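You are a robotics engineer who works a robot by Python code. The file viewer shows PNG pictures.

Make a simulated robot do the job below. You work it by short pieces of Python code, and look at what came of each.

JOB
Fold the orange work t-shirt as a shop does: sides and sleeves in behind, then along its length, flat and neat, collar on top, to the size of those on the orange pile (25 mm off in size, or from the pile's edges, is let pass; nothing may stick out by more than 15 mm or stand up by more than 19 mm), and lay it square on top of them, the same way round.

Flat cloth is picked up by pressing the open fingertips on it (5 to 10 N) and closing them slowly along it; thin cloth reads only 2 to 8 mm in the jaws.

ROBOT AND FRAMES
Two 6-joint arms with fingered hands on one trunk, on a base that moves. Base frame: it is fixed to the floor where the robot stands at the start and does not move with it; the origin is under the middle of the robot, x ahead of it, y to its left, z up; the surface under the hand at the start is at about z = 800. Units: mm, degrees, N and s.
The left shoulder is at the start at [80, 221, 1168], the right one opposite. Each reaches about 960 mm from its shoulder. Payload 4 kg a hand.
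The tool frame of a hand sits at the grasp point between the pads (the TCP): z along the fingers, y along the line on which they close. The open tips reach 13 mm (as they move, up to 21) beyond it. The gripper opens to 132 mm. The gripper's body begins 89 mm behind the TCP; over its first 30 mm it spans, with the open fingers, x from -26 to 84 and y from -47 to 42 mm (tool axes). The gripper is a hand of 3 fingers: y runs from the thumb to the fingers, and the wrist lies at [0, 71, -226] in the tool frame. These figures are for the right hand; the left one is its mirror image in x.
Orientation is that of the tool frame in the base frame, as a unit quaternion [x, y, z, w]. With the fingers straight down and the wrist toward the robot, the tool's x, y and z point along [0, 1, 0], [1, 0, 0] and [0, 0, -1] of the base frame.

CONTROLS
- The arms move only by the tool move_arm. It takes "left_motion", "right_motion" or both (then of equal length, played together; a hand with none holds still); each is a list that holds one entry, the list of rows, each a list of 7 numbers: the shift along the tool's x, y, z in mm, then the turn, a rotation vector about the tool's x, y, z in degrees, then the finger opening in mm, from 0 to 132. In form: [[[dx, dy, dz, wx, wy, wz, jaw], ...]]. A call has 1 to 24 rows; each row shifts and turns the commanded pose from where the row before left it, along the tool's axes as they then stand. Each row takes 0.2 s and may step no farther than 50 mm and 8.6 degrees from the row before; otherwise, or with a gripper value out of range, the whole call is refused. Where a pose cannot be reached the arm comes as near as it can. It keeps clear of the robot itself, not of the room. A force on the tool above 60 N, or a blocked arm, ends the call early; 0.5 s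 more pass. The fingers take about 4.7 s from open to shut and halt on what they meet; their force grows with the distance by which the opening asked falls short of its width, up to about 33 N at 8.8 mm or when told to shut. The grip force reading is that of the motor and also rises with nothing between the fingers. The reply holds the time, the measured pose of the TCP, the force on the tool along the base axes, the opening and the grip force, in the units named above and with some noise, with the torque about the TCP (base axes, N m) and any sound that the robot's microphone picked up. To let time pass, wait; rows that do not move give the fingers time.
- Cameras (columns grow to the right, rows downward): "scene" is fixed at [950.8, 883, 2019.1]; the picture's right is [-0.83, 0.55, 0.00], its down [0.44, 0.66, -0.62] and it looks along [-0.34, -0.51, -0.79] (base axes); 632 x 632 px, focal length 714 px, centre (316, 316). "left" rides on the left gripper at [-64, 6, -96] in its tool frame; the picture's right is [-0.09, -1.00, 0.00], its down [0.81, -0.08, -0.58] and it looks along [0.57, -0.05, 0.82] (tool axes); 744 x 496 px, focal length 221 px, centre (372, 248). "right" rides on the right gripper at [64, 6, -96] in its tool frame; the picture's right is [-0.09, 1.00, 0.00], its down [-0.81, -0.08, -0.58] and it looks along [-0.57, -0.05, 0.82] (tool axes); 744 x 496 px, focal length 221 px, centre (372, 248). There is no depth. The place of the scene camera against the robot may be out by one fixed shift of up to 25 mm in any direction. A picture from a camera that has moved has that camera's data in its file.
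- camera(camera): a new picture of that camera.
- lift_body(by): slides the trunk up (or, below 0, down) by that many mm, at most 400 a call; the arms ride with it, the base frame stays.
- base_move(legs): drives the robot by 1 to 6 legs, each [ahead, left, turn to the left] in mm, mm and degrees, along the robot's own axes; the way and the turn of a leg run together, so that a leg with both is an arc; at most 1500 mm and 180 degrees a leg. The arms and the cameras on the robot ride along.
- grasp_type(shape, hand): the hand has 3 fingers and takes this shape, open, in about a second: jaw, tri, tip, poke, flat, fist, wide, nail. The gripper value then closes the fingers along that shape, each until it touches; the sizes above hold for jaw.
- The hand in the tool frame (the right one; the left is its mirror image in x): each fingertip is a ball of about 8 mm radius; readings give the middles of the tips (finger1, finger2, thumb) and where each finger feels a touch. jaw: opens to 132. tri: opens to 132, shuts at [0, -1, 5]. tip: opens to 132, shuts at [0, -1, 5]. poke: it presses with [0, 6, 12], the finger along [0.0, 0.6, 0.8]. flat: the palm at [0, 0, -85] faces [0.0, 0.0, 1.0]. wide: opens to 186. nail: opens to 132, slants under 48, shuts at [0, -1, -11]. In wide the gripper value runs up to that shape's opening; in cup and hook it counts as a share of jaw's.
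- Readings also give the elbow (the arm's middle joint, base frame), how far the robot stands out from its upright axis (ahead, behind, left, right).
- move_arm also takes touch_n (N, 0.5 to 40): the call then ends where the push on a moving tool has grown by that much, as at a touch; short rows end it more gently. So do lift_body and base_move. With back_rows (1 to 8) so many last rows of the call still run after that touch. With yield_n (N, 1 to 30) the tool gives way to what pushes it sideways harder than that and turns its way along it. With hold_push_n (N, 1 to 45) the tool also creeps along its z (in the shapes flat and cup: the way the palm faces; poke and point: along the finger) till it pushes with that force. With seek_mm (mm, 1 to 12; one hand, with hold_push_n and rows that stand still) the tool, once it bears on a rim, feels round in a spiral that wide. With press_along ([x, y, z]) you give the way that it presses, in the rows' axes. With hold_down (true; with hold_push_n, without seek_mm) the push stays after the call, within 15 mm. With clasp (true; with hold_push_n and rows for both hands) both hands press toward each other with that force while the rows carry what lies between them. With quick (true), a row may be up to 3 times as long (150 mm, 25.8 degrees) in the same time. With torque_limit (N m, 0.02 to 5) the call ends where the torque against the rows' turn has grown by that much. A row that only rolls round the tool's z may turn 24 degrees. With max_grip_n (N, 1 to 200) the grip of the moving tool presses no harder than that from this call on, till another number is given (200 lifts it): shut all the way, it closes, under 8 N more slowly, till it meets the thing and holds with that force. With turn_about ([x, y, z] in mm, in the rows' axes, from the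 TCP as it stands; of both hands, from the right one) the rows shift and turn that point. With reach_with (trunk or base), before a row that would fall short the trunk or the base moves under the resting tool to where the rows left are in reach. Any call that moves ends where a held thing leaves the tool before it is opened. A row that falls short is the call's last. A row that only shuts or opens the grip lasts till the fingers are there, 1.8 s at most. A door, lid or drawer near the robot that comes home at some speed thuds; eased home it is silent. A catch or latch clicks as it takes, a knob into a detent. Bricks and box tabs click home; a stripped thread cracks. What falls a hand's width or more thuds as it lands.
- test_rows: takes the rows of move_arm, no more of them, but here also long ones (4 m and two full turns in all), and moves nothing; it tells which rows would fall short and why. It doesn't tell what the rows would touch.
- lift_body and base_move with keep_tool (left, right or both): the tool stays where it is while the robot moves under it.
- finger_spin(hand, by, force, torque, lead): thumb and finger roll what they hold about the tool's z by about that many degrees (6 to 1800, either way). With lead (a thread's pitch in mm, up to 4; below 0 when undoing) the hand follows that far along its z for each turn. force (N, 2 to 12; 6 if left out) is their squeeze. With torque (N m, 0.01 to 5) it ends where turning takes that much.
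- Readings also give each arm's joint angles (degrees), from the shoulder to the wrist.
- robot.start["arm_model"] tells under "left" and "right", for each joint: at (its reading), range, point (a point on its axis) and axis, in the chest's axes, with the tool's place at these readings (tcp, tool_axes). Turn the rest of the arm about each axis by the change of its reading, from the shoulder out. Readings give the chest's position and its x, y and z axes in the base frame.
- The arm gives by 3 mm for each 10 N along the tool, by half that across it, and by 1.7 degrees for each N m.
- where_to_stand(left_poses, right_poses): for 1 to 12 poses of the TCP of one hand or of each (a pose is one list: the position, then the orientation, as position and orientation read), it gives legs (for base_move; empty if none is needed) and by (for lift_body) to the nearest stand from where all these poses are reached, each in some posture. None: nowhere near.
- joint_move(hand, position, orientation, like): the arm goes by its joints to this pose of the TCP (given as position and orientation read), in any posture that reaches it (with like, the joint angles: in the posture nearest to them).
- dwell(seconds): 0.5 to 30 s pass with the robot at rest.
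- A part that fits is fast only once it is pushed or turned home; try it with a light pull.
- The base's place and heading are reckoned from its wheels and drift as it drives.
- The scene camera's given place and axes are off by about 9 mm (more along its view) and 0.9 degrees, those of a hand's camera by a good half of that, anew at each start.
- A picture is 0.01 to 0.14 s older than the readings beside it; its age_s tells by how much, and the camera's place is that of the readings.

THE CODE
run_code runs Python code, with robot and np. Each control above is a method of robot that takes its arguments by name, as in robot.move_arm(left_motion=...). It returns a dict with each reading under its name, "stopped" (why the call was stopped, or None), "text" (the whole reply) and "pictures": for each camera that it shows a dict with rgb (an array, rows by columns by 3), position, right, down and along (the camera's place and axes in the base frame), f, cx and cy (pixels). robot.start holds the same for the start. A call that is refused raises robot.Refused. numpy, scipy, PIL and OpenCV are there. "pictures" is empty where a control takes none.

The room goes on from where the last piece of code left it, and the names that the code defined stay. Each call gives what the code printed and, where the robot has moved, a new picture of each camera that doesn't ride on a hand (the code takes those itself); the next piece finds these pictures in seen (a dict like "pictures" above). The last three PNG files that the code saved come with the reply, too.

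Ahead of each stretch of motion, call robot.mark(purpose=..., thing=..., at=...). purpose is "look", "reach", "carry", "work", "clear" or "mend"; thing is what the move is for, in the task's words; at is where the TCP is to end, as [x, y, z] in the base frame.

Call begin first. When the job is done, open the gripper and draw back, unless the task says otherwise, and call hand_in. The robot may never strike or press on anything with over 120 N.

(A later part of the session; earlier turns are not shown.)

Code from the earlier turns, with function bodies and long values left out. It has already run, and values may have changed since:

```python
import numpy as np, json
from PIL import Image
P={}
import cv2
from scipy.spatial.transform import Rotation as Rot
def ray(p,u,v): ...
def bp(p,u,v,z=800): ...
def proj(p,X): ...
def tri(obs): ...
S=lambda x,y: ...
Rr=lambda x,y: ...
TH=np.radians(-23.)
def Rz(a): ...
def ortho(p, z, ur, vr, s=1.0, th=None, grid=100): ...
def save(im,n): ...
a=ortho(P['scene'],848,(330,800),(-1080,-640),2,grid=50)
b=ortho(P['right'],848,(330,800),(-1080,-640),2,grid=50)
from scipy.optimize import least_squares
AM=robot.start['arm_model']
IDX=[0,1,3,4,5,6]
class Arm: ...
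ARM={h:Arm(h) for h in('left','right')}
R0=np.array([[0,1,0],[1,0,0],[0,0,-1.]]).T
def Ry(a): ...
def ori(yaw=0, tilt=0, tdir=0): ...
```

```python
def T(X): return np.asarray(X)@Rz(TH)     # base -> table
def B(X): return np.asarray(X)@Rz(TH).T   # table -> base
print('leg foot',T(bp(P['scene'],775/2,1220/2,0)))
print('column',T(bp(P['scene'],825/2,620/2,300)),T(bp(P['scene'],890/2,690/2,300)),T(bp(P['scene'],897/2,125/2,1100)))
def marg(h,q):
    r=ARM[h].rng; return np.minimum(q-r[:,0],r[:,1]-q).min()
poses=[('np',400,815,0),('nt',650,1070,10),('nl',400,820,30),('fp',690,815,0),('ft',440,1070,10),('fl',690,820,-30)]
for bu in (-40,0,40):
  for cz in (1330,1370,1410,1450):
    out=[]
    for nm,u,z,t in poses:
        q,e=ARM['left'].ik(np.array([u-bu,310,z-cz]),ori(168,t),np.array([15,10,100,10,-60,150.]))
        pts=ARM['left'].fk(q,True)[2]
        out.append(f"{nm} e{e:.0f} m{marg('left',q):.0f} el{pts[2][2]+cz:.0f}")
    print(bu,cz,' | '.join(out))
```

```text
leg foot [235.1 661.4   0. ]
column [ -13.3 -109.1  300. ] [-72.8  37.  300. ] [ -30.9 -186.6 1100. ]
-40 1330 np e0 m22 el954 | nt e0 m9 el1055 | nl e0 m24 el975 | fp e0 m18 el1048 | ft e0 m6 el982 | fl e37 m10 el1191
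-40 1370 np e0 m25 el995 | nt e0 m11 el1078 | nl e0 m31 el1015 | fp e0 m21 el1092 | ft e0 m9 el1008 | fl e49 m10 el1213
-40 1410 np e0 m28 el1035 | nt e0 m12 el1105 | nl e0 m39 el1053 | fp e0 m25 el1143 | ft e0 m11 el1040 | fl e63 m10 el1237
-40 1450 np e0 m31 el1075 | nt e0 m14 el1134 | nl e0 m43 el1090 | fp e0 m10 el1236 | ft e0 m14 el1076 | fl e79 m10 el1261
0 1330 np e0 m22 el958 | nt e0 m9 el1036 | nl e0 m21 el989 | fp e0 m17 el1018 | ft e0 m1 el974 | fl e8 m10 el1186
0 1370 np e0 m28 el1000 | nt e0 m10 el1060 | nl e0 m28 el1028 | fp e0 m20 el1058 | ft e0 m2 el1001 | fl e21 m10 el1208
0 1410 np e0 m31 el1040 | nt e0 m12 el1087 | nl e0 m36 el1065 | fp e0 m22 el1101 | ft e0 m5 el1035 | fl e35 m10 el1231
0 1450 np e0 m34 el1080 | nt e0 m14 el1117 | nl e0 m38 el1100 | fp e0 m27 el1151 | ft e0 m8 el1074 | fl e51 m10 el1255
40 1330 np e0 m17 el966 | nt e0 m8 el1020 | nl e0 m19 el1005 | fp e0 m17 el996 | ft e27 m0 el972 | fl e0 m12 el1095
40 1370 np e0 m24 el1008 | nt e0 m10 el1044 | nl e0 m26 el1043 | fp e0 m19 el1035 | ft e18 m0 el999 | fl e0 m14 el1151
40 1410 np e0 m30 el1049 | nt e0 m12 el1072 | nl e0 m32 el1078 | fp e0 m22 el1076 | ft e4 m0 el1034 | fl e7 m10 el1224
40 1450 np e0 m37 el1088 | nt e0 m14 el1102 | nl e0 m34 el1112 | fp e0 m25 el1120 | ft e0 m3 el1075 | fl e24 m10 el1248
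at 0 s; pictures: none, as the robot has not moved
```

```python
print('pole',T(bp(P['left'],995/2,310/2,100)))
seed={'left':np.array([0,10,100,-10,-60,-160.]),'right':np.array([20,10,100,15,-60,150.])}
poses=[('np',400,815,0),('nt',660,1070,10),('nl',350,822,35),('fp',635,815,0),('ft',385,1065,-5),('fl',635,822,-30)]
res=[]
for bu in (-60,-30,0):
 for bv in (200,250,300):
  for cz in (1350,1400,1450):
    out=[];worst=99
    for nm,u,z,t in poses:
      for h,v in(('left',420),('right',-200)):
        q,e=ARM[h].ik(np.array([u-bu,v-bv,z-cz]),ori(-168,t),seed[h])
        m=marg(h,q)-e; out.append((round(m),nm,h[0]))
    out.sort(); res.append((out[0][0],bu,bv,cz,out[:4]))
res.sort(reverse=True)
for r in res[:10]: print(r)
q0=ARM['right'].at; q1=np.array([28,-10,110,20,-60,145.])
for s_ in np.linspace(0,1,11):
    p_,R_=ARM['right'].fk(q0+(q1-q0)*s_); print(p_,R_[:,2].round(2))
```

```text
pole [ -49.5 1052.   100. ]
(-11, 0, 200, 1400, [(-11, 'ft', 'r'), (-1, 'ft', 'l'), (3, 'fl', 'r'), (4, 'nt', 'l')])
(-13, 0, 250, 1400, [(-13, 'ft', 'r'), (-8, 'fl', 'r'), (0, 'ft', 'l'), (8, 'nt', 'l')])
(-17, -30, 200, 1400, [(-17, 'fl', 'r'), (-3, 'ft', 'r'), (-1, 'ft', 'l'), (0, 'fl', 'l')])
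(-18, 0, 200, 1450, [(-18, 'nl', 'l'), (-17, 'fl', 'r'), (1, 'fl', 'l'), (2, 'ft', 'l')])
(-23, 0, 300, 1400, [(-23, 'fl', 'r'), (-13, 'ft', 'r'), (-3, 'ft', 'l'), (12, 'nt', 'l')])
(-26, -60, 200, 1350, [(-26, 'ft', 'r'), (-22, 'ft', 'l'), (-20, 'fl', 'r'), (-4, 'fl', 'l')])
(-28, 0, 250, 1450, [(-28, 'fl', 'r'), (1, 'fl', 'l'), (5, 'ft', 'l'), (5, 'ft', 'r')])
(-28, -30, 250, 1400, [(-28, 'fl', 'r'), (-4, 'ft', 'r'), (1, 'fl', 'l'), (2, 'ft', 'l')])
(-32, -60, 250, 1350, [(-32, 'fl', 'r'), (-25, 'ft', 'r'), (-23, 'ft', 'l'), (-3, 'fl', 'l')])
(-33, -30, 300, 1350, [(-33, 'ft', 'l'), (-33, 'ft', 'r'), (-25, 'fl', 'r'), (11, 'nt', 'l')])
[ 266.3 -205.5   43.3] [ 0.  0. -1.]
[ 216.4 -244.9   65.8] [-0.5 -0.2 -0.9]
[ 201.6 -281.8  124.6] [-0.8 -0.3 -0.5]
[ 240.9 -319.6  191.2] [-0.9 -0.4  0. ]
[ 333.5 -362.8  228.4] [-0.7 -0.5  0.5]
[ 456.7 -411.5  204.5] [-0.2 -0.7  0.7]
[ 572.8 -458.9  105.4] [ 0.2 -0.8  0.6]
[ 643.4 -491.4  -58.1] [ 0.6 -0.8  0.2]
[ 643.6 -494.2 -253.6] [ 0.7 -0.7 -0.3]
[ 570.8 -457.9 -437.9] [ 0.5 -0.4 -0.8]
[ 444.4 -384.  -572.2] [ 0.1 -0.1 -1. ]
at 0 s; pictures: none, as the robot has not moved
```

```python
def ev(h,u,v,z,yaw,t,bu,bv,cz):
    q,e=ARM[h].ik(np.array([u-bu,v-bv,z-cz]),ori(yaw,t),seed[h]); return marg(h,q)-e,q
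for yawL,yawR,bv in ((-165,-168,230),(-160,-165,200)):
 for bu in (-30,0):
  for cz in (1380,1420):
    print('--',yawL,yawR,bv,bu,cz)
    for nm,u,z,ts in [('np',400,815,[0]),('nt',660,1070,[10,25]),('nl',360,822,[35]),('fp',645,815,[0]),('ft',390,1060,[0,15,25]),('fl',645,822,[-20,-30])]:
      for t in ts:
        a=ev('left',u,420,z,yawL,t,bu,bv,cz);b=ev('right',u,-200,z,yawR,t,bu,bv,cz)
        print(nm,t,round(a[0]),a[1].round(),round(b[0]),b[1].round())
```

```text
-- -165 -168 230 -30 1380
np 0 19 [ -10.  -14.  116.  -17.  -66. -153.] 39 [ 38.  -3. 105.  30. -76. 129.]
nt 10 9 [  -5.   31.  100.  -14.  -84. -163.] 21 [ 24.  37.  90.  25. -83. 151.]
nt 25 12 [  -6.   22.  109.  -16.  -69. -160.] 26 [ 26.  28.  99.  33. -71. 146.]
nl 35 29 [-21. -37. 118. -74. -31. -90.] 40 [ 61. -19. 107.  74. -69.  88.]
fp 0 16 [  -5.   24.   70.  -15.  -57. -156.] 35 [ 23.  32.  57.  26. -57. 137.]
ft 0 3 [ -10.    5.  144.  -17. -111. -167.] 1 [  39.   14.  131.   33. -114.  151.]
ft 15 -22 [ -13.   -4.  147.  -20.  -93. -161.] 10 [  46.    6.  137.   43. -100.  146.]
ft 25 -36 [ -16.  -13.  147.  -26.  -75. -154.] 8 [ 50.  -1. 139.  50. -91. 140.]
fl -20 13 [  -5.   41.   44.  -12.  -67. -159.] 6 [ 20.  58.  12.  17. -55. 141.]
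fl -30 1 [  -4.   57.   12.  -12.  -61. -158.] -23 [ 19.  58.  12.  12. -61. 146.]
-- -165 -168 230 -30 1420
np 0 21 [ -10.  -14.  109.  -18.  -59. -151.] 44 [ 38.  -3.  99.  31. -71. 126.]
nt 10 10 [  -5.   28.   98.  -14.  -78. -162.] 24 [ 24.  34.  88.  26. -79. 148.]
nt 25 14 [  -6.   19.  106.  -17.  -63. -158.] 30 [ 26.  25.  96.  34. -66. 142.]
nl 35 31 [-21. -35. 110. -84. -30. -79.] 46 [ 61. -18. 100.  76. -67.  81.]
fp 0 19 [  -5.   25.   62.  -17.  -50. -153.] 39 [ 23.  34.  47.  28. -50. 133.]
ft 0 6 [ -10.   -1.  141.  -16. -103. -164.] 7 [  39.    9.  129.   32. -108.  147.]
ft 15 -2 [ -12.  -13.  147.  -20.  -83. -158.] 13 [ 46.   1. 134.  42. -94. 141.]
ft 25 -11 [ -15.  -21.  147.  -26.  -67. -151.] 12 [ 50.  -5. 135.  51. -85. 133.]
fl -20 15 [  -5.   45.   29.  -13.  -57. -157.] -9 [ 20.  55.  12.  18. -51. 140.]
fl -30 -14 [  -4.   54.   12.  -12.  -56. -157.] -37 [ 19.  55.  12.  12. -57. 145.]
-- -165 -168 230 0 1380
np 0 20 [ -11.  -19.  119.  -18.  -65. -152.] 37 [ 41.  -6. 109.  32. -78. 127.]
nt 10 8 [  -6.   28.  107.  -14.  -86. -164.] 21 [ 25.  34.  96.  26. -86. 151.]
nt 25 12 [  -6.   18.  115.  -16.  -71. -160.] 26 [ 28.  25. 105.  34. -73. 146.]
nl 35 25 [-26. -41. 120. -79. -36. -83.] 38 [ 67. -21. 109.  74. -75.  85.]
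fp 0 16 [  -6.   19.   78.  -15.  -59. -156.] 34 [ 24.  27.  66.  26. -61. 138.]
ft 0 -9 [ -11.    3.  147.  -18. -113. -166.] -4 [  42.   11.  135.   35. -115.  150.]
ft 15 -45 [ -16.   -6.  147.  -23.  -93. -160.] 6 [  50.    3.  141.   46. -103.  145.]
ft 25 -58 [ -21.  -17.  147.  -32.  -74. -149.] 5 [ 55.  -3. 142.  54. -93. 138.]
fl -20 12 [  -5.   34.   57.  -12.  -73. -160.] 27 [ 21.  44.  40.  15. -69. 145.]
fl -30 11 [  -4.   45.   36.  -11.  -73. -161.] -3 [ 20.  58.  12.  12. -63. 145.]
-- -165 -168 230 0 1420
np 0 22 [ -11.  -19.  113.  -19.  -59. -150.] 43 [ 41.  -7. 103.  33. -72. 123.]
nt 10 10 [  -6.   24.  105.  -14.  -81. -162.] 23 [ 25.  30.  94.  26. -82. 149.]
nt 25 14 [  -6.   15.  112.  -17.  -65. -158.] 29 [ 28.  22. 102.  35. -69. 143.]
nl 35 27 [-27. -39. 112. -87. -35. -73.] 40 [ 67. -20. 101.  76. -73.  79.]
fp 0 18 [  -6.   19.   70.  -16.  -53. -154.] 38 [ 24.  28.  57.  28. -55. 134.]
ft 0 1 [ -11.   -5.  146.  -17. -103. -163.] 5 [  42.    6.  133.   34. -110.  146.]
ft 15 -24 [ -15.  -15.  147.  -23.  -82. -156.] 10 [ 50.  -2. 137.  45. -97. 139.]
ft 25 -31 [ -19.  -26.  147.  -31.  -64. -145.] 9 [ 55.  -8. 138.  54. -88. 131.]
fl -20 13 [  -5.   35.   47.  -12.  -65. -159.] 17 [ 21.  51.  19.  17. -55. 140.]
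fl -30 7 [  -4.   53.   12.  -12.  -58. -157.] -18 [ 20.  55.  12.  12. -58. 144.]
-- -160 -165 200 -30 1380
np 0 19 [  -5.  -14.  116.  -17.  -66. -153.] 39 [ 35.  -5. 108.  30. -76. 130.]
nt 10 11 [  -3.   31.  100.  -15.  -84. -161.] 22 [ 21.  36.  92.  25. -84. 150.]
nt 25 15 [  -3.   22.  109.  -16.  -69. -157.] 27 [ 23.  27. 101.  32. -71. 145.]
nl 35 28 [-11. -38. 119. -71. -24. -92.] 37 [ 57. -22. 110.  74. -67.  85.]
fp 0 19 [  -3.   24.   70.  -17.  -57. -153.] 35 [ 20.  30.  60.  26. -59. 137.]
ft 0 3 [  -5.    5.  144.  -17. -111. -167.] 1 [  36.   12.  134.   33. -114.  152.]
ft 15 -24 [  -7.   -4.  147.  -18.  -93. -161.] 7 [  42.    3.  140.   42. -100.  146.]
ft 25 -39 [  -9.  -13.  147.  -22.  -75. -154.] 5 [ 47.  -3. 142.  49. -90. 139.]
fl -20 15 [  -2.   41.   44.  -14.  -68. -157.] 19 [ 18.  53.  21.  17. -60. 142.]
fl -30 1 [  -2.   57.   12.  -15.  -61. -155.] -18 [ 17.  58.  12.  13. -62. 145.]
-- -160 -165 200 -30 1420
np 0 21 [  -5.  -15.  109.  -18.  -59. -151.] 45 [ 35.  -6. 101.  31. -70. 126.]
nt 10 12 [  -3.   28.   98.  -15.  -79. -160.] 24 [ 21.  33.  90.  25. -80. 148.]
nt 25 17 [  -3.   19.  107.  -17.  -64. -155.] 30 [ 23.  24.  98.  33. -67. 142.]
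nl 35 30 [-11. -36. 111. -84. -23. -78.] 45 [ 57. -21. 102.  76. -66.  79.]
fp 0 22 [  -3.   25.   62.  -19.  -51. -150.] 39 [ 20.  32.  51.  28. -52. 133.]
ft 0 5 [  -5.   -1.  142.  -16. -103. -164.] 7 [  36.    7.  132.   31. -108.  148.]
ft 15 -4 [  -6.  -13.  147.  -18.  -83. -158.] 10 [ 42.  -2. 137.  41. -94. 141.]
ft 25 -14 [  -8.  -21.  147.  -22.  -66. -151.] 9 [ 47.  -8. 138.  49. -85. 133.]
fl -20 18 [  -2.   45.   29.  -16.  -58. -154.] -3 [ 18.  54.  12.  19. -51. 139.]
fl -30 -14 [  -2.   54.   12.  -15.  -57. -154.] -32 [ 17.  55.  12.  14. -58. 144.]
-- -160 -165 200 0 1380
np 0 20 [  -5.  -19.  120.  -18.  -65. -152.] 36 [ 38.  -9. 111.  31. -78. 127.]
nt 10 10 [  -3.   28.  107.  -15.  -87. -162.] 21 [ 22.  32.  99.  26. -87. 151.]
nt 25 14 [  -3.   18.  115.  -16.  -72. -158.] 26 [ 25.  23. 107.  33. -74. 146.]
nl 35 24 [-14. -42. 120. -78. -26. -84.] 36 [ 64. -24. 111.  74. -74.  83.]
fp 0 18 [  -3.   19.   78.  -17.  -60. -154.] 34 [ 21.  25.  69.  25. -62. 138.]
ft 0 -11 [  -6.    2.  147.  -18. -113. -167.] -6 [  39.    9.  138.   35. -115.  151.]
ft 15 -48 [  -8.   -6.  147.  -21.  -93. -160.] 3 [  46.    0.  144.   45. -103.  145.]
ft 25 -62 [ -12.  -17.  147.  -27.  -72. -150.] 2 [ 52.  -6. 145.  53. -93. 137.]
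fl -20 14 [  -2.   34.   57.  -14.  -73. -158.] 27 [ 19.  41.  44.  16. -71. 145.]
fl -30 14 [  -2.   45.   36.  -13.  -73. -158.] 3 [ 18.  57.  12.  13. -64. 145.]
-- -160 -165 200 0 1420
np 0 22 [  -5.  -19.  113.  -19.  -58. -150.] 42 [ 38.  -9. 105.  32. -72. 124.]
nt 10 12 [  -3.   24.  105.  -15.  -82. -160.] 23 [ 22.  29.  97.  26. -83. 149.]
nt 25 16 [  -3.   15.  112.  -17.  -66. -156.] 30 [ 25.  20. 104.  34. -69. 142.]
nl 35 26 [-14. -40. 112. -89. -26. -71.] 43 [ 64. -23. 104.  76. -72.  76.]
fp 0 21 [  -3.   19.   70.  -18.  -53. -151.] 38 [ 21.  26.  61.  27. -56. 134.]
ft 0 1 [  -6.   -5.  146.  -16. -103. -164.] 5 [  39.    4.  136.   33. -110.  146.]
ft 15 -27 [  -8.  -16.  147.  -20.  -82. -156.] 7 [ 46.  -5. 140.  44. -96. 138.]
ft 25 -34 [ -10.  -26.  147.  -26.  -62. -147.] 6 [ 52. -11. 141.  53. -88. 130.]
fl -20 16 [  -2.   35.   47.  -15.  -66. -156.] 27 [ 19.  45.  29.  17. -61. 141.]
fl -30 6 [  -2.   53.   12.  -15.  -58. -154.] -12 [ 18.  54.  12.  14. -59. 144.]
at 0 s; pictures: none, as the robot has not moved
```

```python
LOG=[]
def show(r,keys=('position','ft_force','finger_gap','gripper_force','joint angles')):
    global last
    last=r
    print('t',r['time'],'stopped',r['stopped'],'base',r.get('robot x, y, heading'),'chest',r.get('chest position'))
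    for h in('left','right'):
        print(' ',h,'T',T(r[h+'_position']).round(1),'F',T(r[h+'_ft_force']).round(1),'gap',r[h+'_finger_gap'],'gf',r[h+'_gripper_force'],'q',r[h+'_joint angles'])
def pics(cs=('scene','left','right')):
    o={}
    for c in cs:
        r=robot.camera(camera=c); o[c]=r['pictures'][c]
    LOG.append((o,last)); return o
def drive_to(u,v,head,**kw):
    x,y,a=last['robot x, y, heading']; tg=B([u,v,0]); da=np.radians(head-a)
    d=Rz(-np.radians(a))@(tg-[x,y,0])
    k=1 if abs(da)<1e-6 else (da/2)/np.sin(da/2)
    d=k*(Rz(-da/2)@d)
    return robot.base_move(legs=[[float(d[0]),float(d[1]),float(np.degrees(da))]],**kw)
last=robot.start; LOG.append((P,robot.start))
robot.mark(purpose='reach',thing='orange work t-shirt, near fold line at hem and shoulder',at=B([403,420,815]).round().tolist())
r=robot.lift_body(by=230); show(r); A1=pics()
r=drive_to(-25,200,-24.0); show(r); print(r['text']); A2=pics()
save(cv2.resize(A1['right']['rgb'],None,fx=2,fy=2,interpolation=cv2.INTER_CUBIC),'a.png')
save(cv2.resize(A2['right']['rgb'],None,fx=2,fy=2,interpolation=cv2.INTER_CUBIC),'b.png')
```

```text
t 3.3 stopped None base [0.8, 2.7, -0.0] chest [3.7, 1.4, 1397.7]
  left T [ 221.6  839.5 1006.4] F [0.2 0.6 0. ] gap 131.8 gf 0.0 q [41.0, 37.1, 0.0, 77.6, -30.3, -115.4, -47.0]
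  right T [ 330.9  -80.1 1438.2] F [-0.1  0.3 -0.9] gap 131.8 gf 0.0 q [-3.7, 75.3, 0.0, 130.1, -2.6, 114.8, 1.9]
t 5.9 stopped None base [56.5, 187.8, -24.9] chest [60.0, 187.3, 1397.5]
  left T [ 531.1  864.9 1007.4] F [ 0.8 -0.  -0.7] gap 131.8 gf 0.1 q [41.0, 37.2, 0.0, 77.6, -30.4, -115.4, -47.1]
  right T [ 245.   -16.5 1439.1] F [ 0.7  0.3 -0.3] gap 131.8 gf 0.1 q [-3.7, 75.5, 0.0, 130.0, -2.6, 114.8, 1.9]
time: 5.9
left_position: [826.8, 588.6, 1007.4]
left_orientation: [0.817, 0.521, 0.242, 0.05]
left_ft_force: [0.7, -0.3, -0.7]
left_wrist_torque: [0.07, 0.07, 0.05]
left_finger_gap: 131.8
left_gripper_force: 0.1
left_shape: jaw
left_fingertips: [[-11.6, 74.8, 5.3], [11.6, 74.4, 4.4], [0.3, -75.0, 4.3]]
left_joint angles: [41.0, 37.2, 0.0, 77.6, -30.4, -115.4, -47.1]
left_elbow: [468.0, 427.0, 1122.0]
right_position: [219.1, -110.9, 1439.1]
right_orientation: [0.843, 0.538, 0.0, 0.001]
right_ft_force: [0.8, 0.0, -0.3]
right_wrist_torque: [0.01, 0.14, 0.04]
right_finger_gap: 131.8
right_gripper_force: 0.1
right_shape: jaw
right_fingertips: [[11.6, 74.4, 4.2], [-12.6, 73.7, 4.7], [0.7, -73.6, 3.5]]
right_joint angles: [-3.7, 75.5, 0.0, 130.0, -2.6, 114.8, 1.9]
right_elbow: [384.0, -179.0, 1341.0]
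trunk travel left (down, up): [-650.0, 190.0]
robot x, y, heading: [56.5, 187.8, -24.9]
stands out: [620.0, 290.0, 700.0, 300.0]
chest position: [60.0, 187.3, 1397.5]
chest axes: [[0.9081, -0.4187, -0.0028], [0.4187, 0.9081, -0.0005], [0.0027, -0.0007, 1.0]]
at 6 s; pictures: scene, a.png, b.png
```

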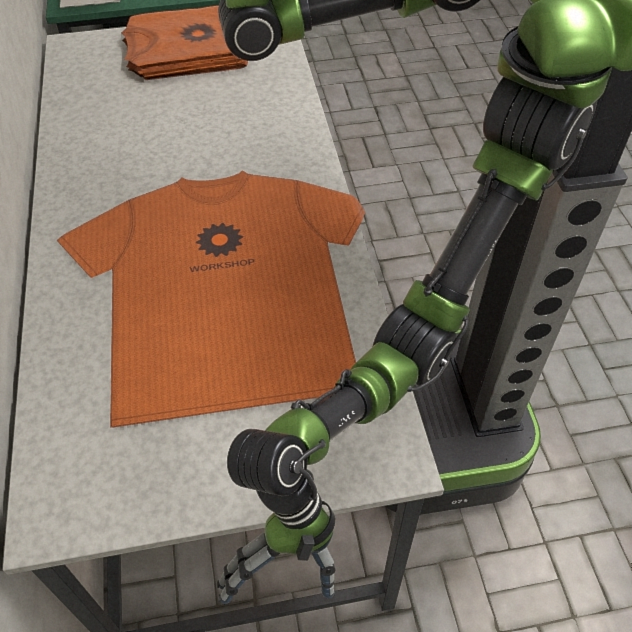

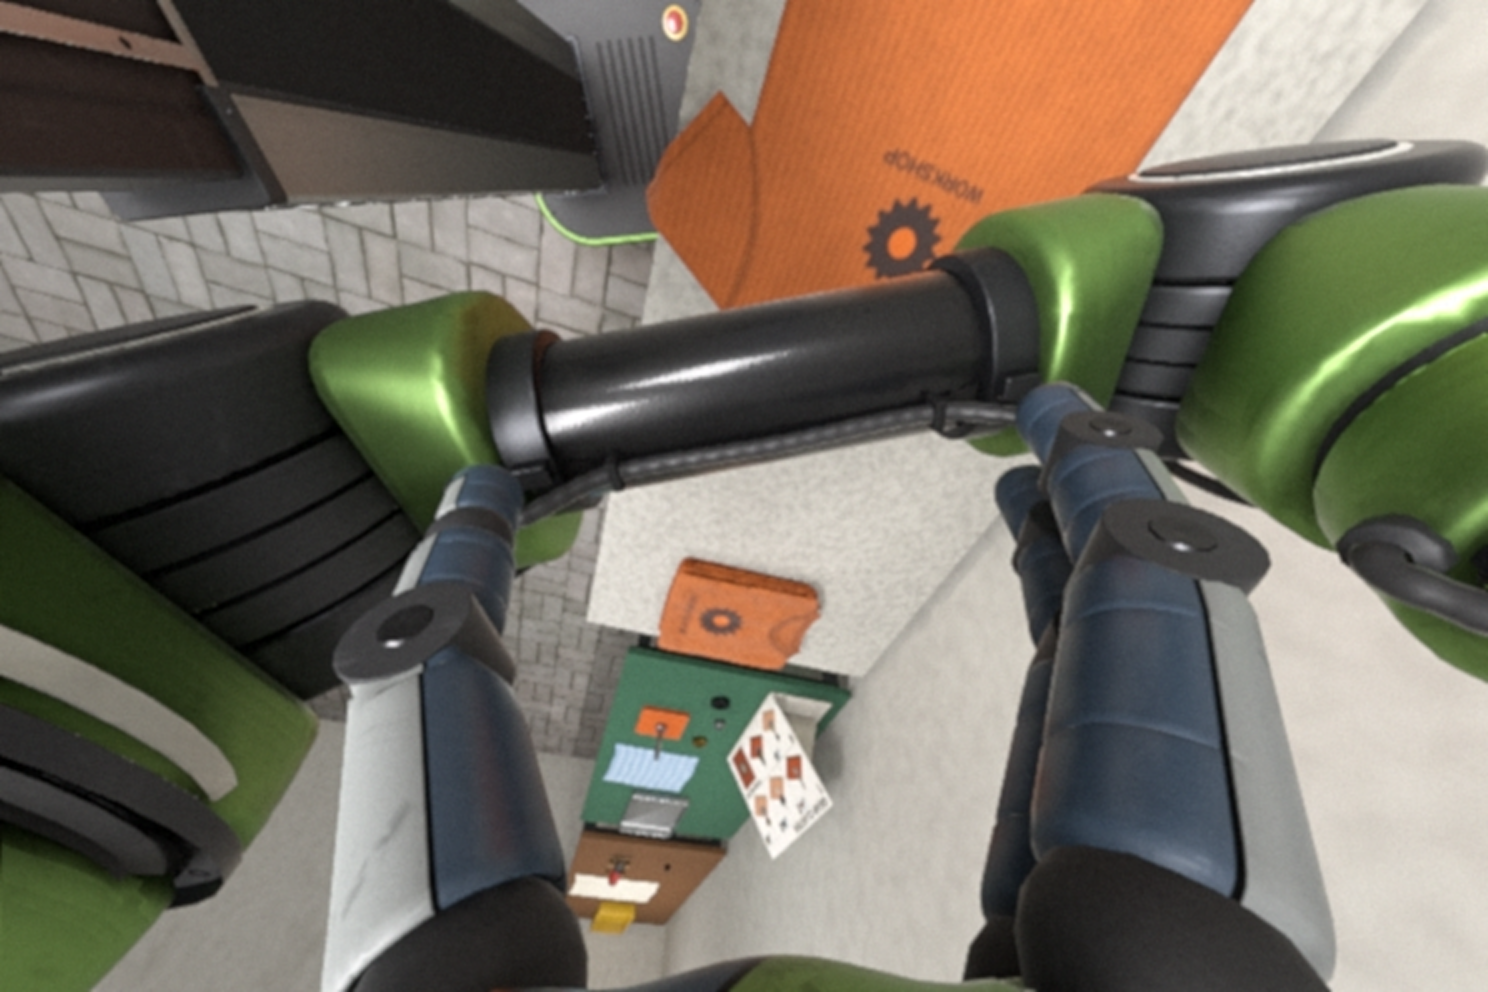

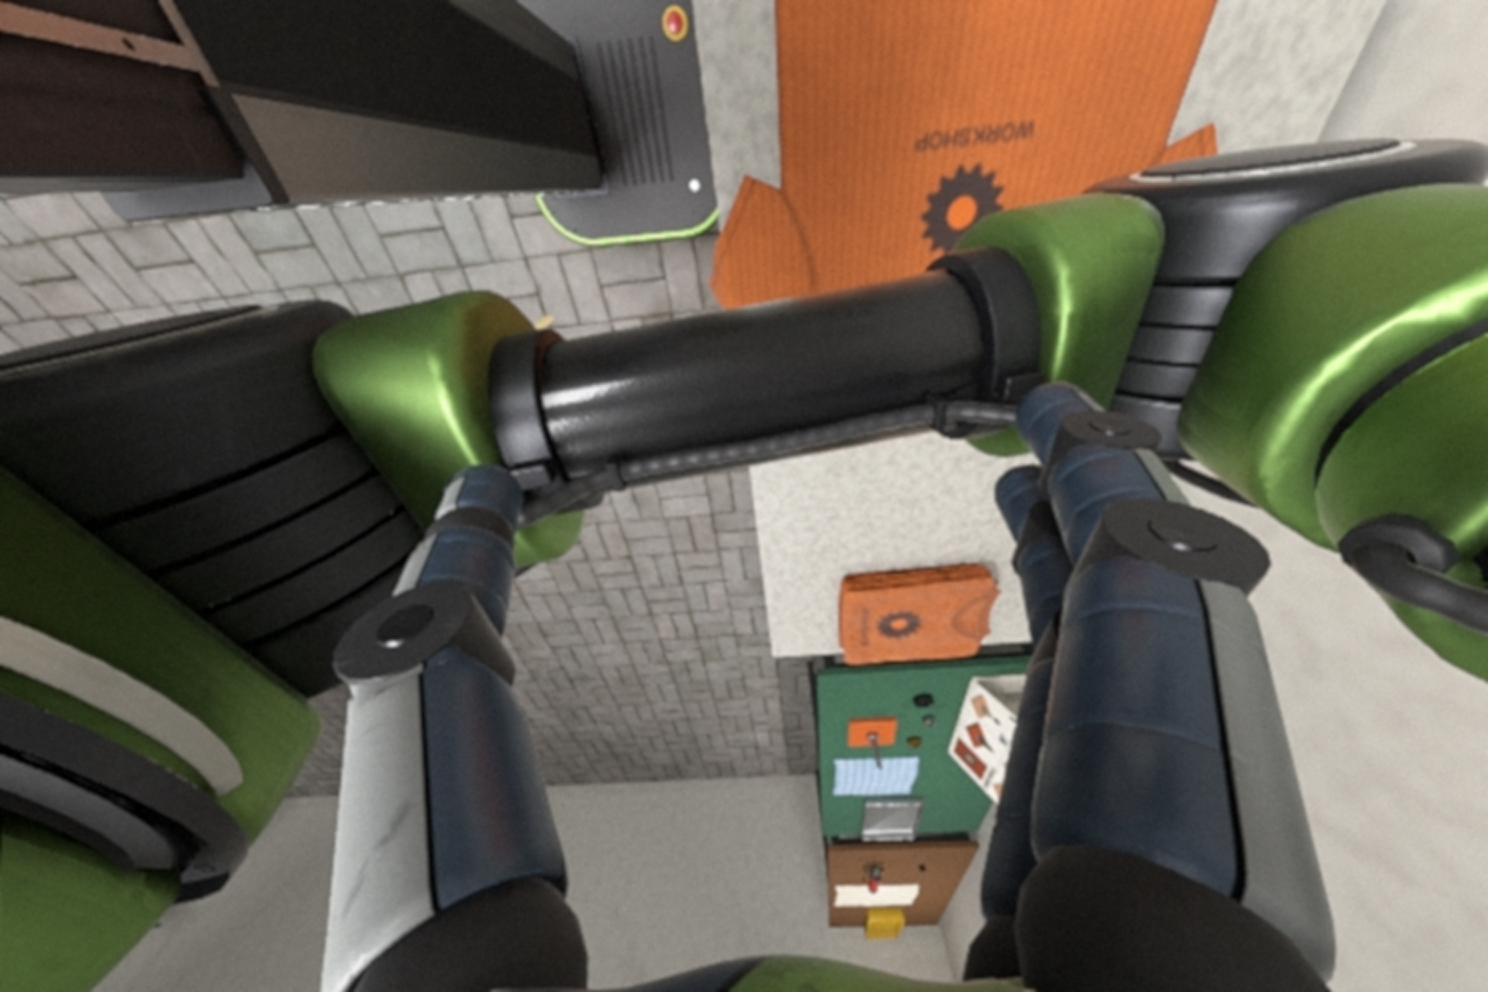

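```python
from scipy.spatial.transform import Slerp
def pose(r,h):  # table frame
    return T(r[h+'_position']), Rz(TH).T@Rot.from_quat(r[h+'_orientation']).as_matrix()
def chestT(r):
    return T(r['chest position']), Rz(TH).T@np.array(r['chest axes']).T
def ikT(h,p,R,q0,r=None,dz=0):
    c,Rc=chestT(r or last); Rc=Rot.from_matrix(Rc).as_matrix()
    return ARM[h].ik(Rc.T@(np.array(p)-c-[0,0,dz]),Rc.T@R,np.array(q0,float))
def q6(r,h): return np.array(r[h+'_joint angles'])[IDX]
def q7(q): return [float(x) for x in (q[0],q[1],0,q[2],q[3],q[4],q[5])]
def quatB(R): return Rot.from_matrix(Rz(TH)@R).as_quat().tolist()
pR=np.array([398,-200,950.]);RR=ori(-169,0)
qR,e=ikT('right',pR,RR,seed['right']);print(qR,e)
robot.mark(purpose='reach',thing='orange work t-shirt, near fold line at the shoulder',at=B(pR).round().tolist())
try:
    r=robot.joint_move(hand='right',position=B(pR).tolist(),orientation=quatB(RR),like=q7(qR)); show(r)
except robot.Refused as ex: print('refused',ex)
```

```text
[ 32.   -1.9 124.9  26.9 -91.9 143.7] 2.6437143117942105e-10
t 13.7 stopped None base [56.5, 187.8, -24.8] chest [59.3, 187.9, 1397.5]
  left T [ 531.2  865.4 1007.2] F [0.1 0.2 0. ] gap 131.8 gf 0.2 q [41.0, 37.3, 0.0, 77.4, -30.3, -115.3, -47.0]
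  right T [ 397.7 -199.4  950.3] F [ 1.   0.5 -0.5] gap 131.8 gf 0.1 q [32.3, -2.0, 0.0, 125.2, 27.0, -92.3, 143.7]
at 14 s; pictures: scene
```

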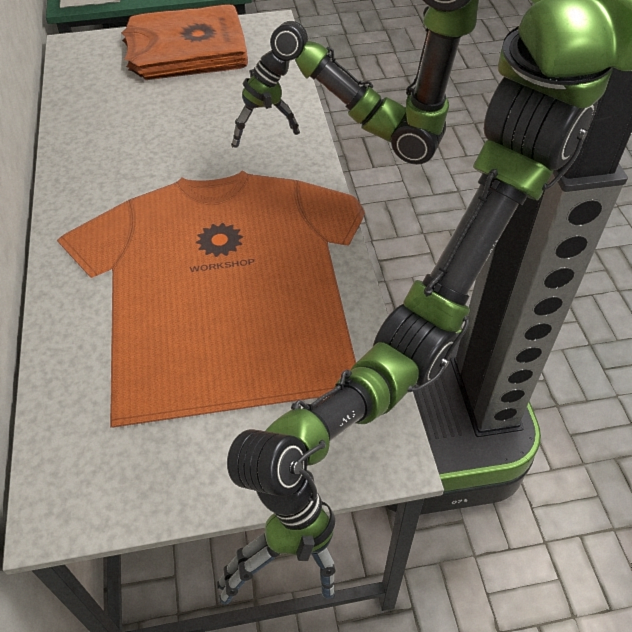

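```python
A3=pics()
def rows_from(p0,R0_,seq):
    rows=[]
    for p,R,j in seq:
        d=R0_.T@(np.array(p)-p0); w=np.degrees(Rot.from_matrix(R0_.T@R).as_rotvec())
        rows.append([float(x) for x in np.r_[d,w,j]]); p0=np.array(p,float);R0_=R
    return rows
def chk(rows):
    a=np.array(rows); return len(a),np.linalg.norm(a[:,:3],axis=1).max().round(1),np.linalg.norm(a[:,3:6],axis=1).max().round(1)
def fkT(h,q,r=None):
    c,Rc=chestT(r or last); Rc=Rot.from_matrix(Rc).as_matrix(); p,R=ARM[h].fk(q); return c+Rc@p,Rc@R
def simq(h,seq,r=None,q=None):
    q=q6(r or last,h) if q is None else q; out=[]
    for p,R,j in seq:
        q,e=ikT(h,p,R,q,r); out.append(np.r_[q,e,marg(h,q)])
    return np.array(out)
pL=np.array([412,420,950.]);RL=ori(-169,0)
qL,e=ikT('left',pL,RL,seed['left']);print(qL,e)
qa=q6(last,'left'); N=24
ss=np.linspace(0,1,N+1)[1:]
ss=0.6*ss+0.4*(3*ss**2-2*ss**3)
seq=[]
p0,R0l=pose(last,'left'); pf,Rf=fkT('left',qa)
for s_ in ss:
    p,R=fkT('left',qa+(qL-qa)*s_); seq.append((p+(p0-pf)*(1-s_),R,132-(132-60)*s_))
rowsL=rows_from(p0,R0l,seq); print(chk(rowsL)); print(np.array([s[0] for s in seq])[::3])
print(robot.test_rows(left_motion=[rowsL])['text'])
```

```text
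[   0.4  -10.3  133.1   -7.9  -83.6 -169.5] 2.566290280752207e-09
(24, np.float64(29.4), np.float64(8.6))
[[ 539.1  848.4 1001.7]
 [ 560.6  781.9  983.3]
 [ 569.   699.4  964.9]
 [ 557.3  614.2  949.7]
 [ 527.4  540.1  939.5]
 [ 489.   485.1  935.2]
 [ 452.6  449.5  937.2]
 [ 424.8  428.5  944.2]]
every row is in reach
left fingertips at the last pose, as now bent (base frame): [[473.0, 252.0, 946.0], [468.0, 228.0, 946.0], [616.0, 209.0, 947.0]]
at 14 s; pictures: scene
```

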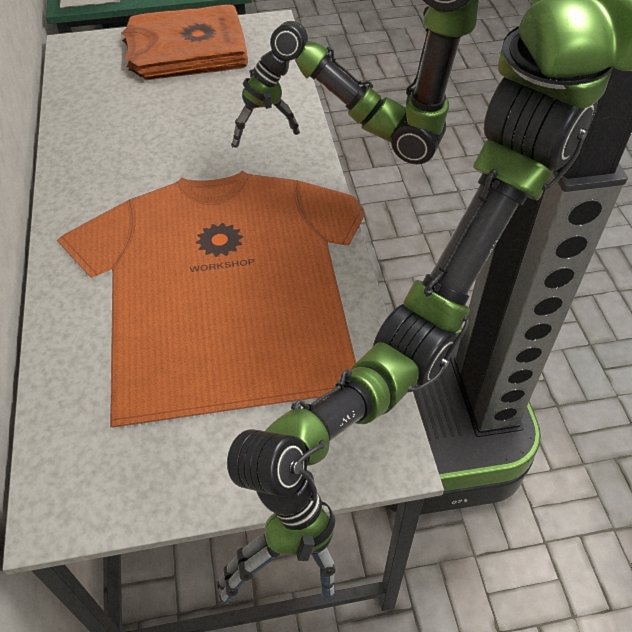

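```python
RL=ori(-165,0); qL,e=ikT('left',pL,RL,seed['left'])
seq=[]
for s_ in ss:
    p,R=fkT('left',qa+(qL-qa)*s_); seq.append((p+(p0-pf)*(1-s_),R,132-(132-60)*s_))
rowsL=rows_from(p0,R0l,seq); print(chk(rowsL))
robot.mark(purpose='reach',thing='orange work t-shirt, near fold line at the hem',at=B(pL).round().tolist())
r=robot.move_arm(left_motion=[rowsL]); show(r); print(r['left_fingertips'],r['right_fingertips'], list(r['pictures']))
A4=pics()
def big(p,n,k=2): save(cv2.resize(p['rgb'],None,fx=k,fy=k,interpolation=cv2.INTER_CUBIC),n)
big(A4['left'],'a.png');big(A4['right'],'b.png');big(A4['scene'],'c.png')
```

```text
(24, np.float64(29.2), np.float64(8.4))
t 19.7 stopped None base [56.5, 187.8, -24.8] chest [57.7, 187.0, 1397.5]
  left T [411.6 418.7 950.4] F [ 1.  -3.4 -1.9] gap 59.8 gf 0.0 q [-0.9, -10.5, 0.0, 133.5, -11.3, -84.2, -165.2]
  right T [ 397.8 -200.5  949.6] F [ 0.4  0.9 -0.4] gap 131.8 gf 0.0 q [32.2, -1.9, 0.0, 124.9, 27.0, -92.2, 143.7]
[[-11.6, 37.8, 5.1], [12.8, 37.6, 4.7], [0.2, -38.7, 3.2]] [[11.6, 74.4, 4.2], [-12.6, 73.7, 4.7], [0.7, -73.6, 3.5]] []
at 20 s; pictures: scene, a.png, b.png, c.png
```

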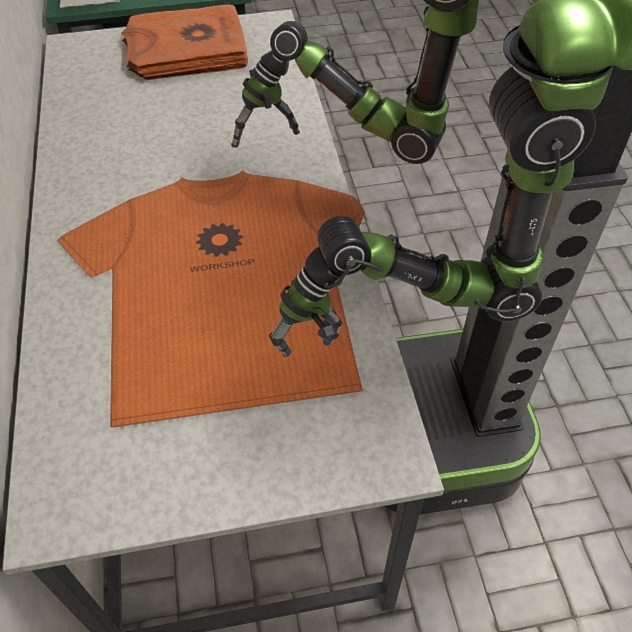

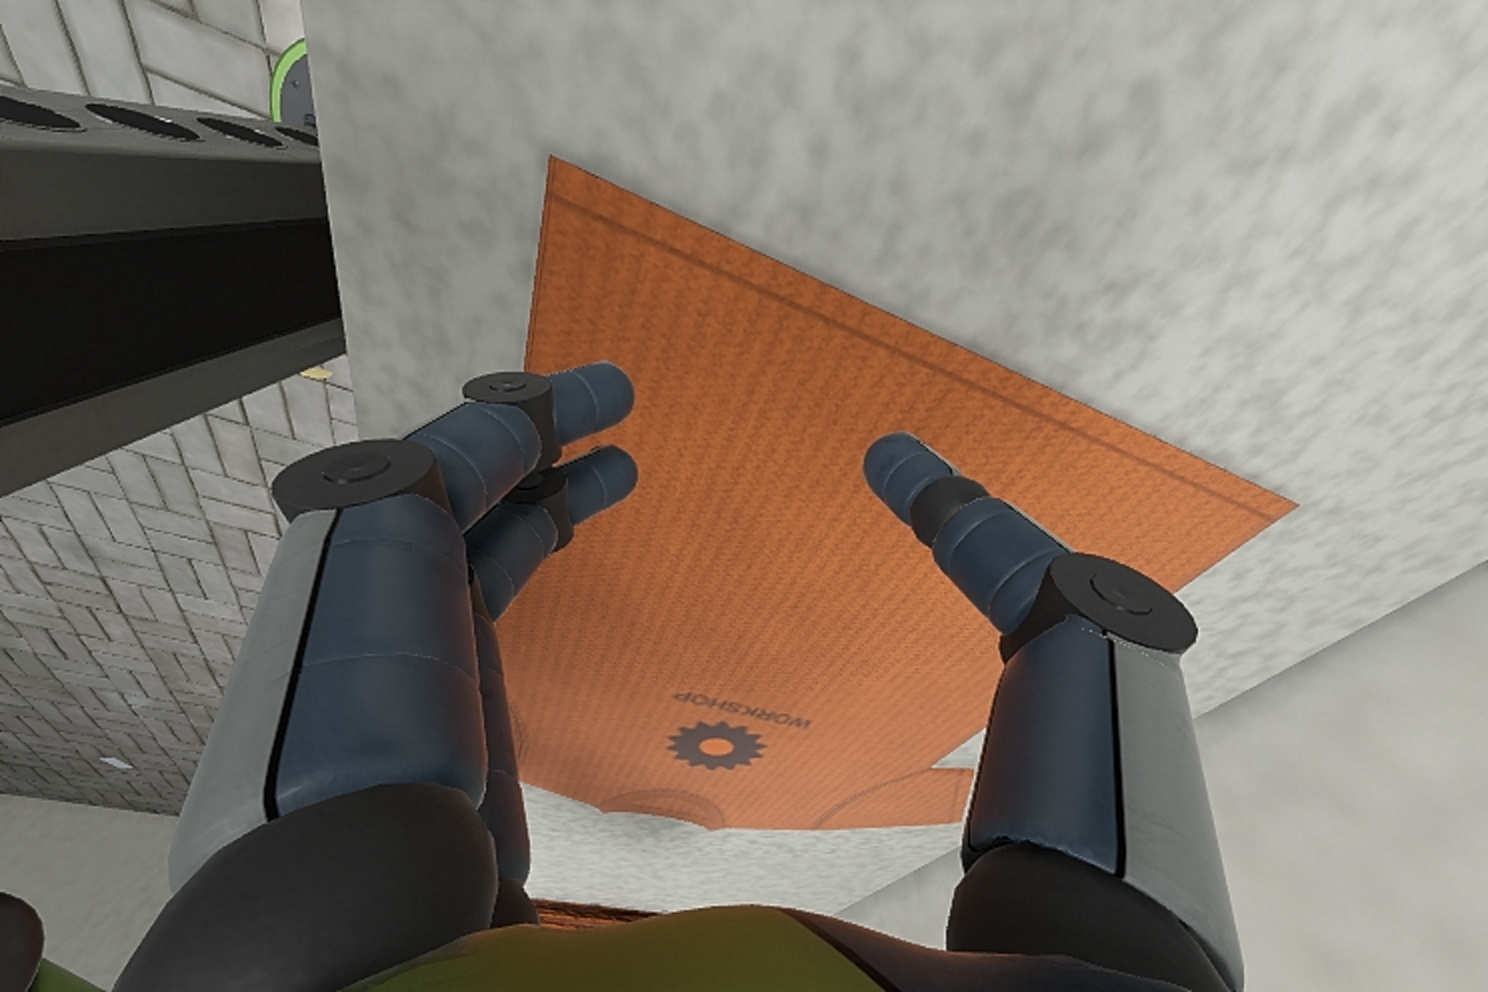

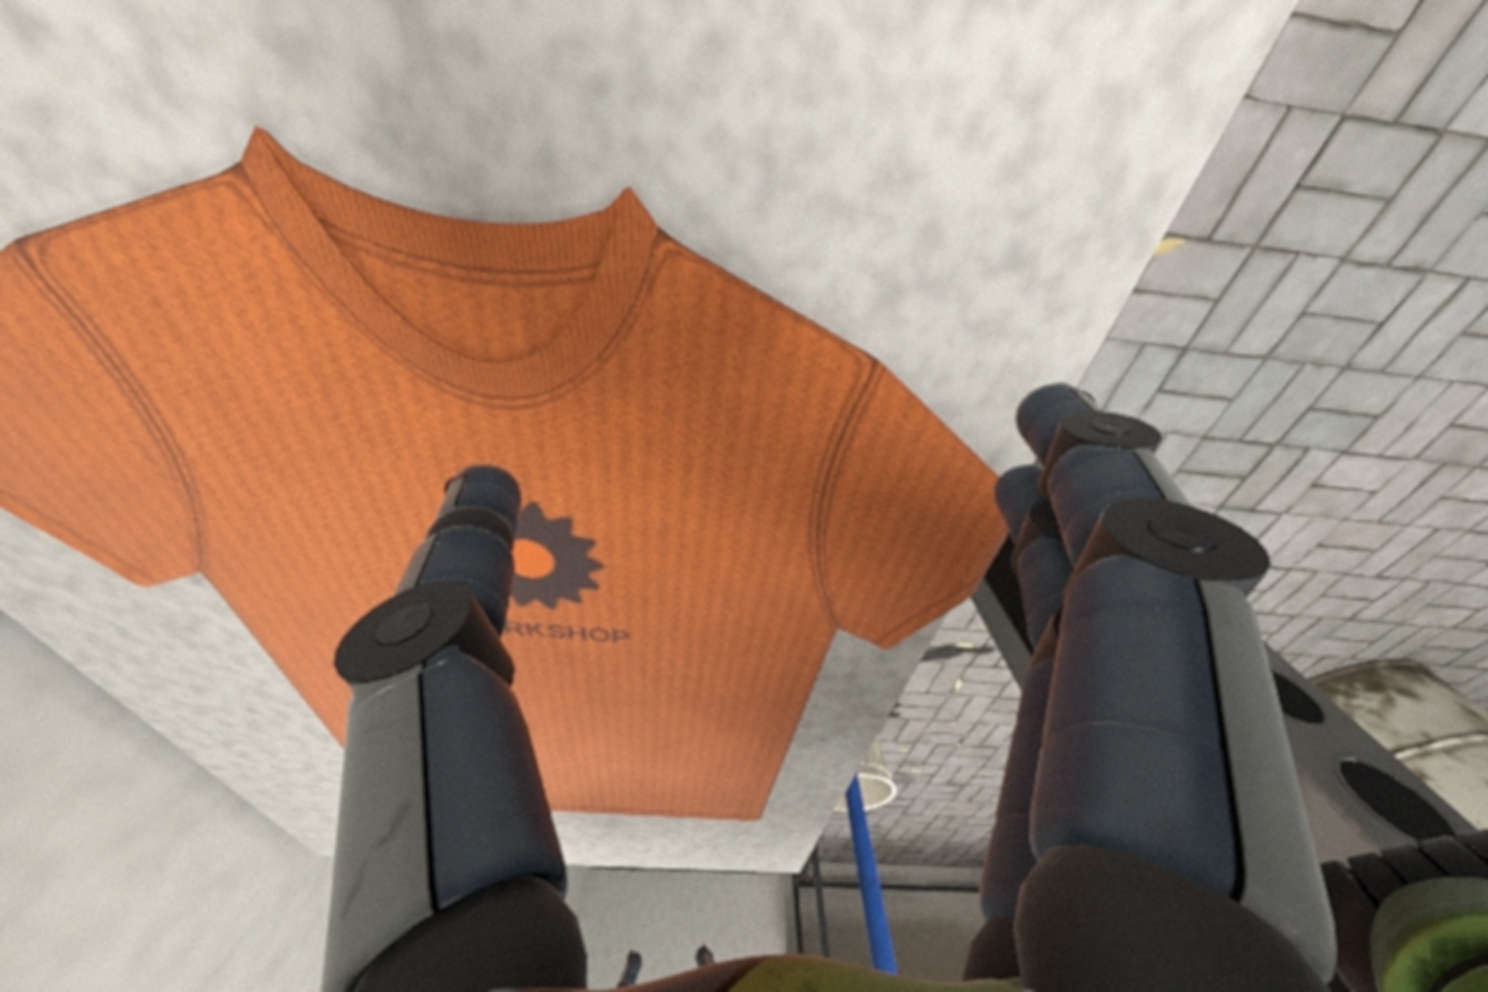

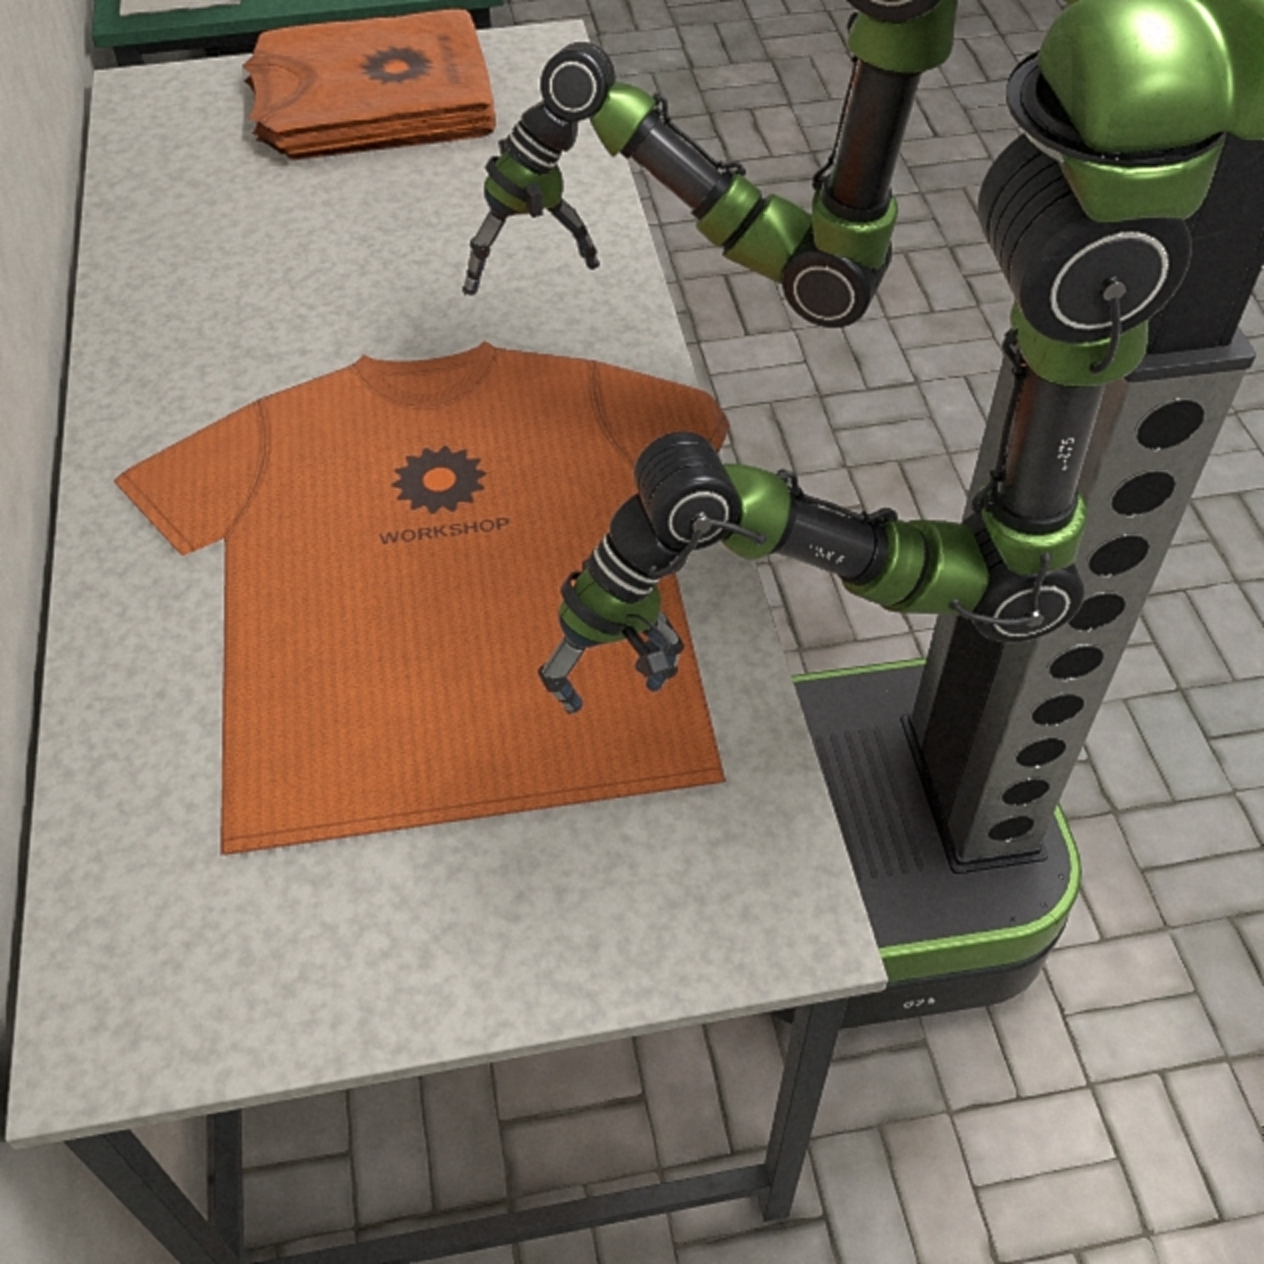

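```python
OBS=[] # (picture, camera, stance, name, u, v)
def add(p,c,st,d):
    for k,(u,v) in d.items(): OBS.append((p,c,st,k,u/2,v/2))
add(A4['scene'],'scene',1,dict(hf=(221,854),hn=(724,780),pf=(225,540),pn=(657,485),sfl=(184,554),sfh=(115,481),nf=(363,355),nn=(487,343),g=(439,480),snl=(697,490),mf=(259,399),mn=(594,361),tlf=(5,1140),tln=(886,984),trf=(93,70),trn=(583,19),PG=(396,67),Rth=(469,287),Lth=(572,704)))
add(A4['left'],'left',1,dict(hn=(551,155),hf=(1299,505),g=(716,746),pf=(932,767),nf=(712,830),nn=(603,813),Lf1=(606,390),Lf2=(613,470),Lth=(893,462)))
add(A4['right'],'right',1,dict(nf=(258,126),nn=(630,186),g=(532,559),pf=(201,573),sfl=(148,586),pn=(836,628),snl=(888,650),hn=(761,820),mn=(877,358),mf=(18,240),tln=(799,872),Rth=(487,497),Rf1=(1048,415),Rf2=(1022,493)))
add(P['right'],'right',0,dict(snl=(707,44),pn=(753,99),nf=(908,474),trn=(555,708),trf=(884,763),PG=(714,717)))
add(A1['right'],'right',0,dict(snl=(721,91),pn=(751,126),g=(902,243),trn=(587,621),trf=(861,676),PG=(720,621)))
add(A2['right'],'right',1,dict(snl=(746,176),pn=(781,189),g=(961,210),sfl=(1214,124),trn=(772,656),PG=(898,624)))
def tipsB(r,h): return np.array(r[h+'_position'])+Rot.from_quat(r[h+'_orientation']).apply(r[h+'_fingertips'])
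fix={}
for h,c in(('left','L'),('right','R')):
    t=tipsB(last,h); fix[c+'f1'],fix[c+'f2'],fix[c+'th']=t
def corr(p,x,od=None):
    M=np.array([p['right'],p['down'],p['along']]).T
    pos=np.array(p['position'])+M@x[:3]; M=M@Rot.from_rotvec(np.radians(x[3:6])).as_matrix()
    if od is not None:
        Q=Rz(np.radians(od[2])); pos=Q@pos+[od[0],od[1],0]; M=Q@M
    q=dict(p); q.update(position=pos,right=M[:,0],down=M[:,1],along=M[:,2]); return q
names=sorted({o[3] for o in OBS}-set(fix))
X0={n:[bp(o[0],o[4],o[5],850 if n=='PG' else 800) for o in OBS if o[3]==n and o[1]=='scene'][0] for n in names}
def unpack(x):
    C=dict(scene=x[:6],left=x[6:12],right=x[12:18]); od=x[18:21]; zt=x[21]
    Xs={n:np.r_[x[23+2*i:25+2*i],x[22] if n=='PG' else zt+(0 if n[0]=='t' else 2)] for i,n in enumerate(names)}; Xs.update(fix)
    return C,od,zt,Xs
def res(x):
    C,od,zt,Xs=unpack(x); r_=[]
    for p,c,st,n,u,v in OBS:
        w=0.7 if n not in fix else (1.2 if c=='scene' else 2.5)
        r_+=list((proj(corr(p,C[c],od if st==0 else None),Xs[n])-[u,v])/w)
    r_+=list(x[:3]/12)+list(x[3:6]/0.9)
    for k in(6,12): r_+=list(x[k:k+3]/4)+list(x[k+3:k+6]/0.5)
    r_+=list(od/[6,6,0.6])+[(zt-800)/15]
    return np.array(r_)
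x0=np.r_[np.zeros(21),800,850,np.concatenate([X0[n][:2] for n in names])]
sol=least_squares(res,x0,loss='soft_l1'); CAL,od,ZT,XS=unpack(sol.x)
np.set_printoptions(precision=2)
print(CAL,od,ZT,np.sqrt(np.mean(sol.fun**2)))
for n in names: print(n,T(XS[n]).round(1))
for o,e in zip(OBS,sol.fun.reshape(-1)[:2*len(OBS)].reshape(-1,2)):
    if np.abs(e).max()>1.6: print(o[1],o[3],e)
def cp(A,c): return corr(A[c],CAL[c])
zp=XS['PG'][2]
a=ortho(cp(A4,'scene'),zp,(330,800),(-1080,-640),2,grid=50)
b=ortho(corr(A1['right'],CAL['right'],od),zp,(330,800),(-1080,-640),2,grid=50)
save(np.hstack([a,b]),'a.png')
```

```text
{'scene': array([ 0.26, -5.14, -4.73, -0.14, -0.24,  0.47]), 'left': array([-2.06,  7.68,  2.16, -0.06, -0.24, -0.62]), 'right': array([-2.6 , -0.95,  0.31, -0.27, -0.03, -0.63])} [-2.37 -0.17 -0.17] 803.8462332412228 0.7143860790698345
PG [ 514.5 -858.8  847.6]
g [540.9 -20.4 805.8]
hf [803.6 437.3 805.8]
hn [306.4 450.6 805.8]
mf [ 748.2 -204.4  805.8]
mn [ 327.5 -194.   805.8]
nf [ 613.1 -260.7  805.8]
nn [ 458.1 -257.   805.8]
pf [794.7  23.6 805.8]
pn [294.7  34.4 805.8]
sfh [920.7 -95.  805.8]
sfl [841.5  38.5 805.8]
snl [248.   54.3 805.8]
tlf [988.8 681.3 803.8]
tln [210.6 688.1 803.8]
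trf [  984.1 -1020.    803.8]
trn [  202.5 -1016.2   803.8]
scene pn [-2.07 -0.72]
right sfl [ 0.45 -2.85]
right pn [2.14 0.95]
right snl [-1.51 -1.76]
right tln [-0.31  1.8 ]
at 20 s; pictures: a.png
```

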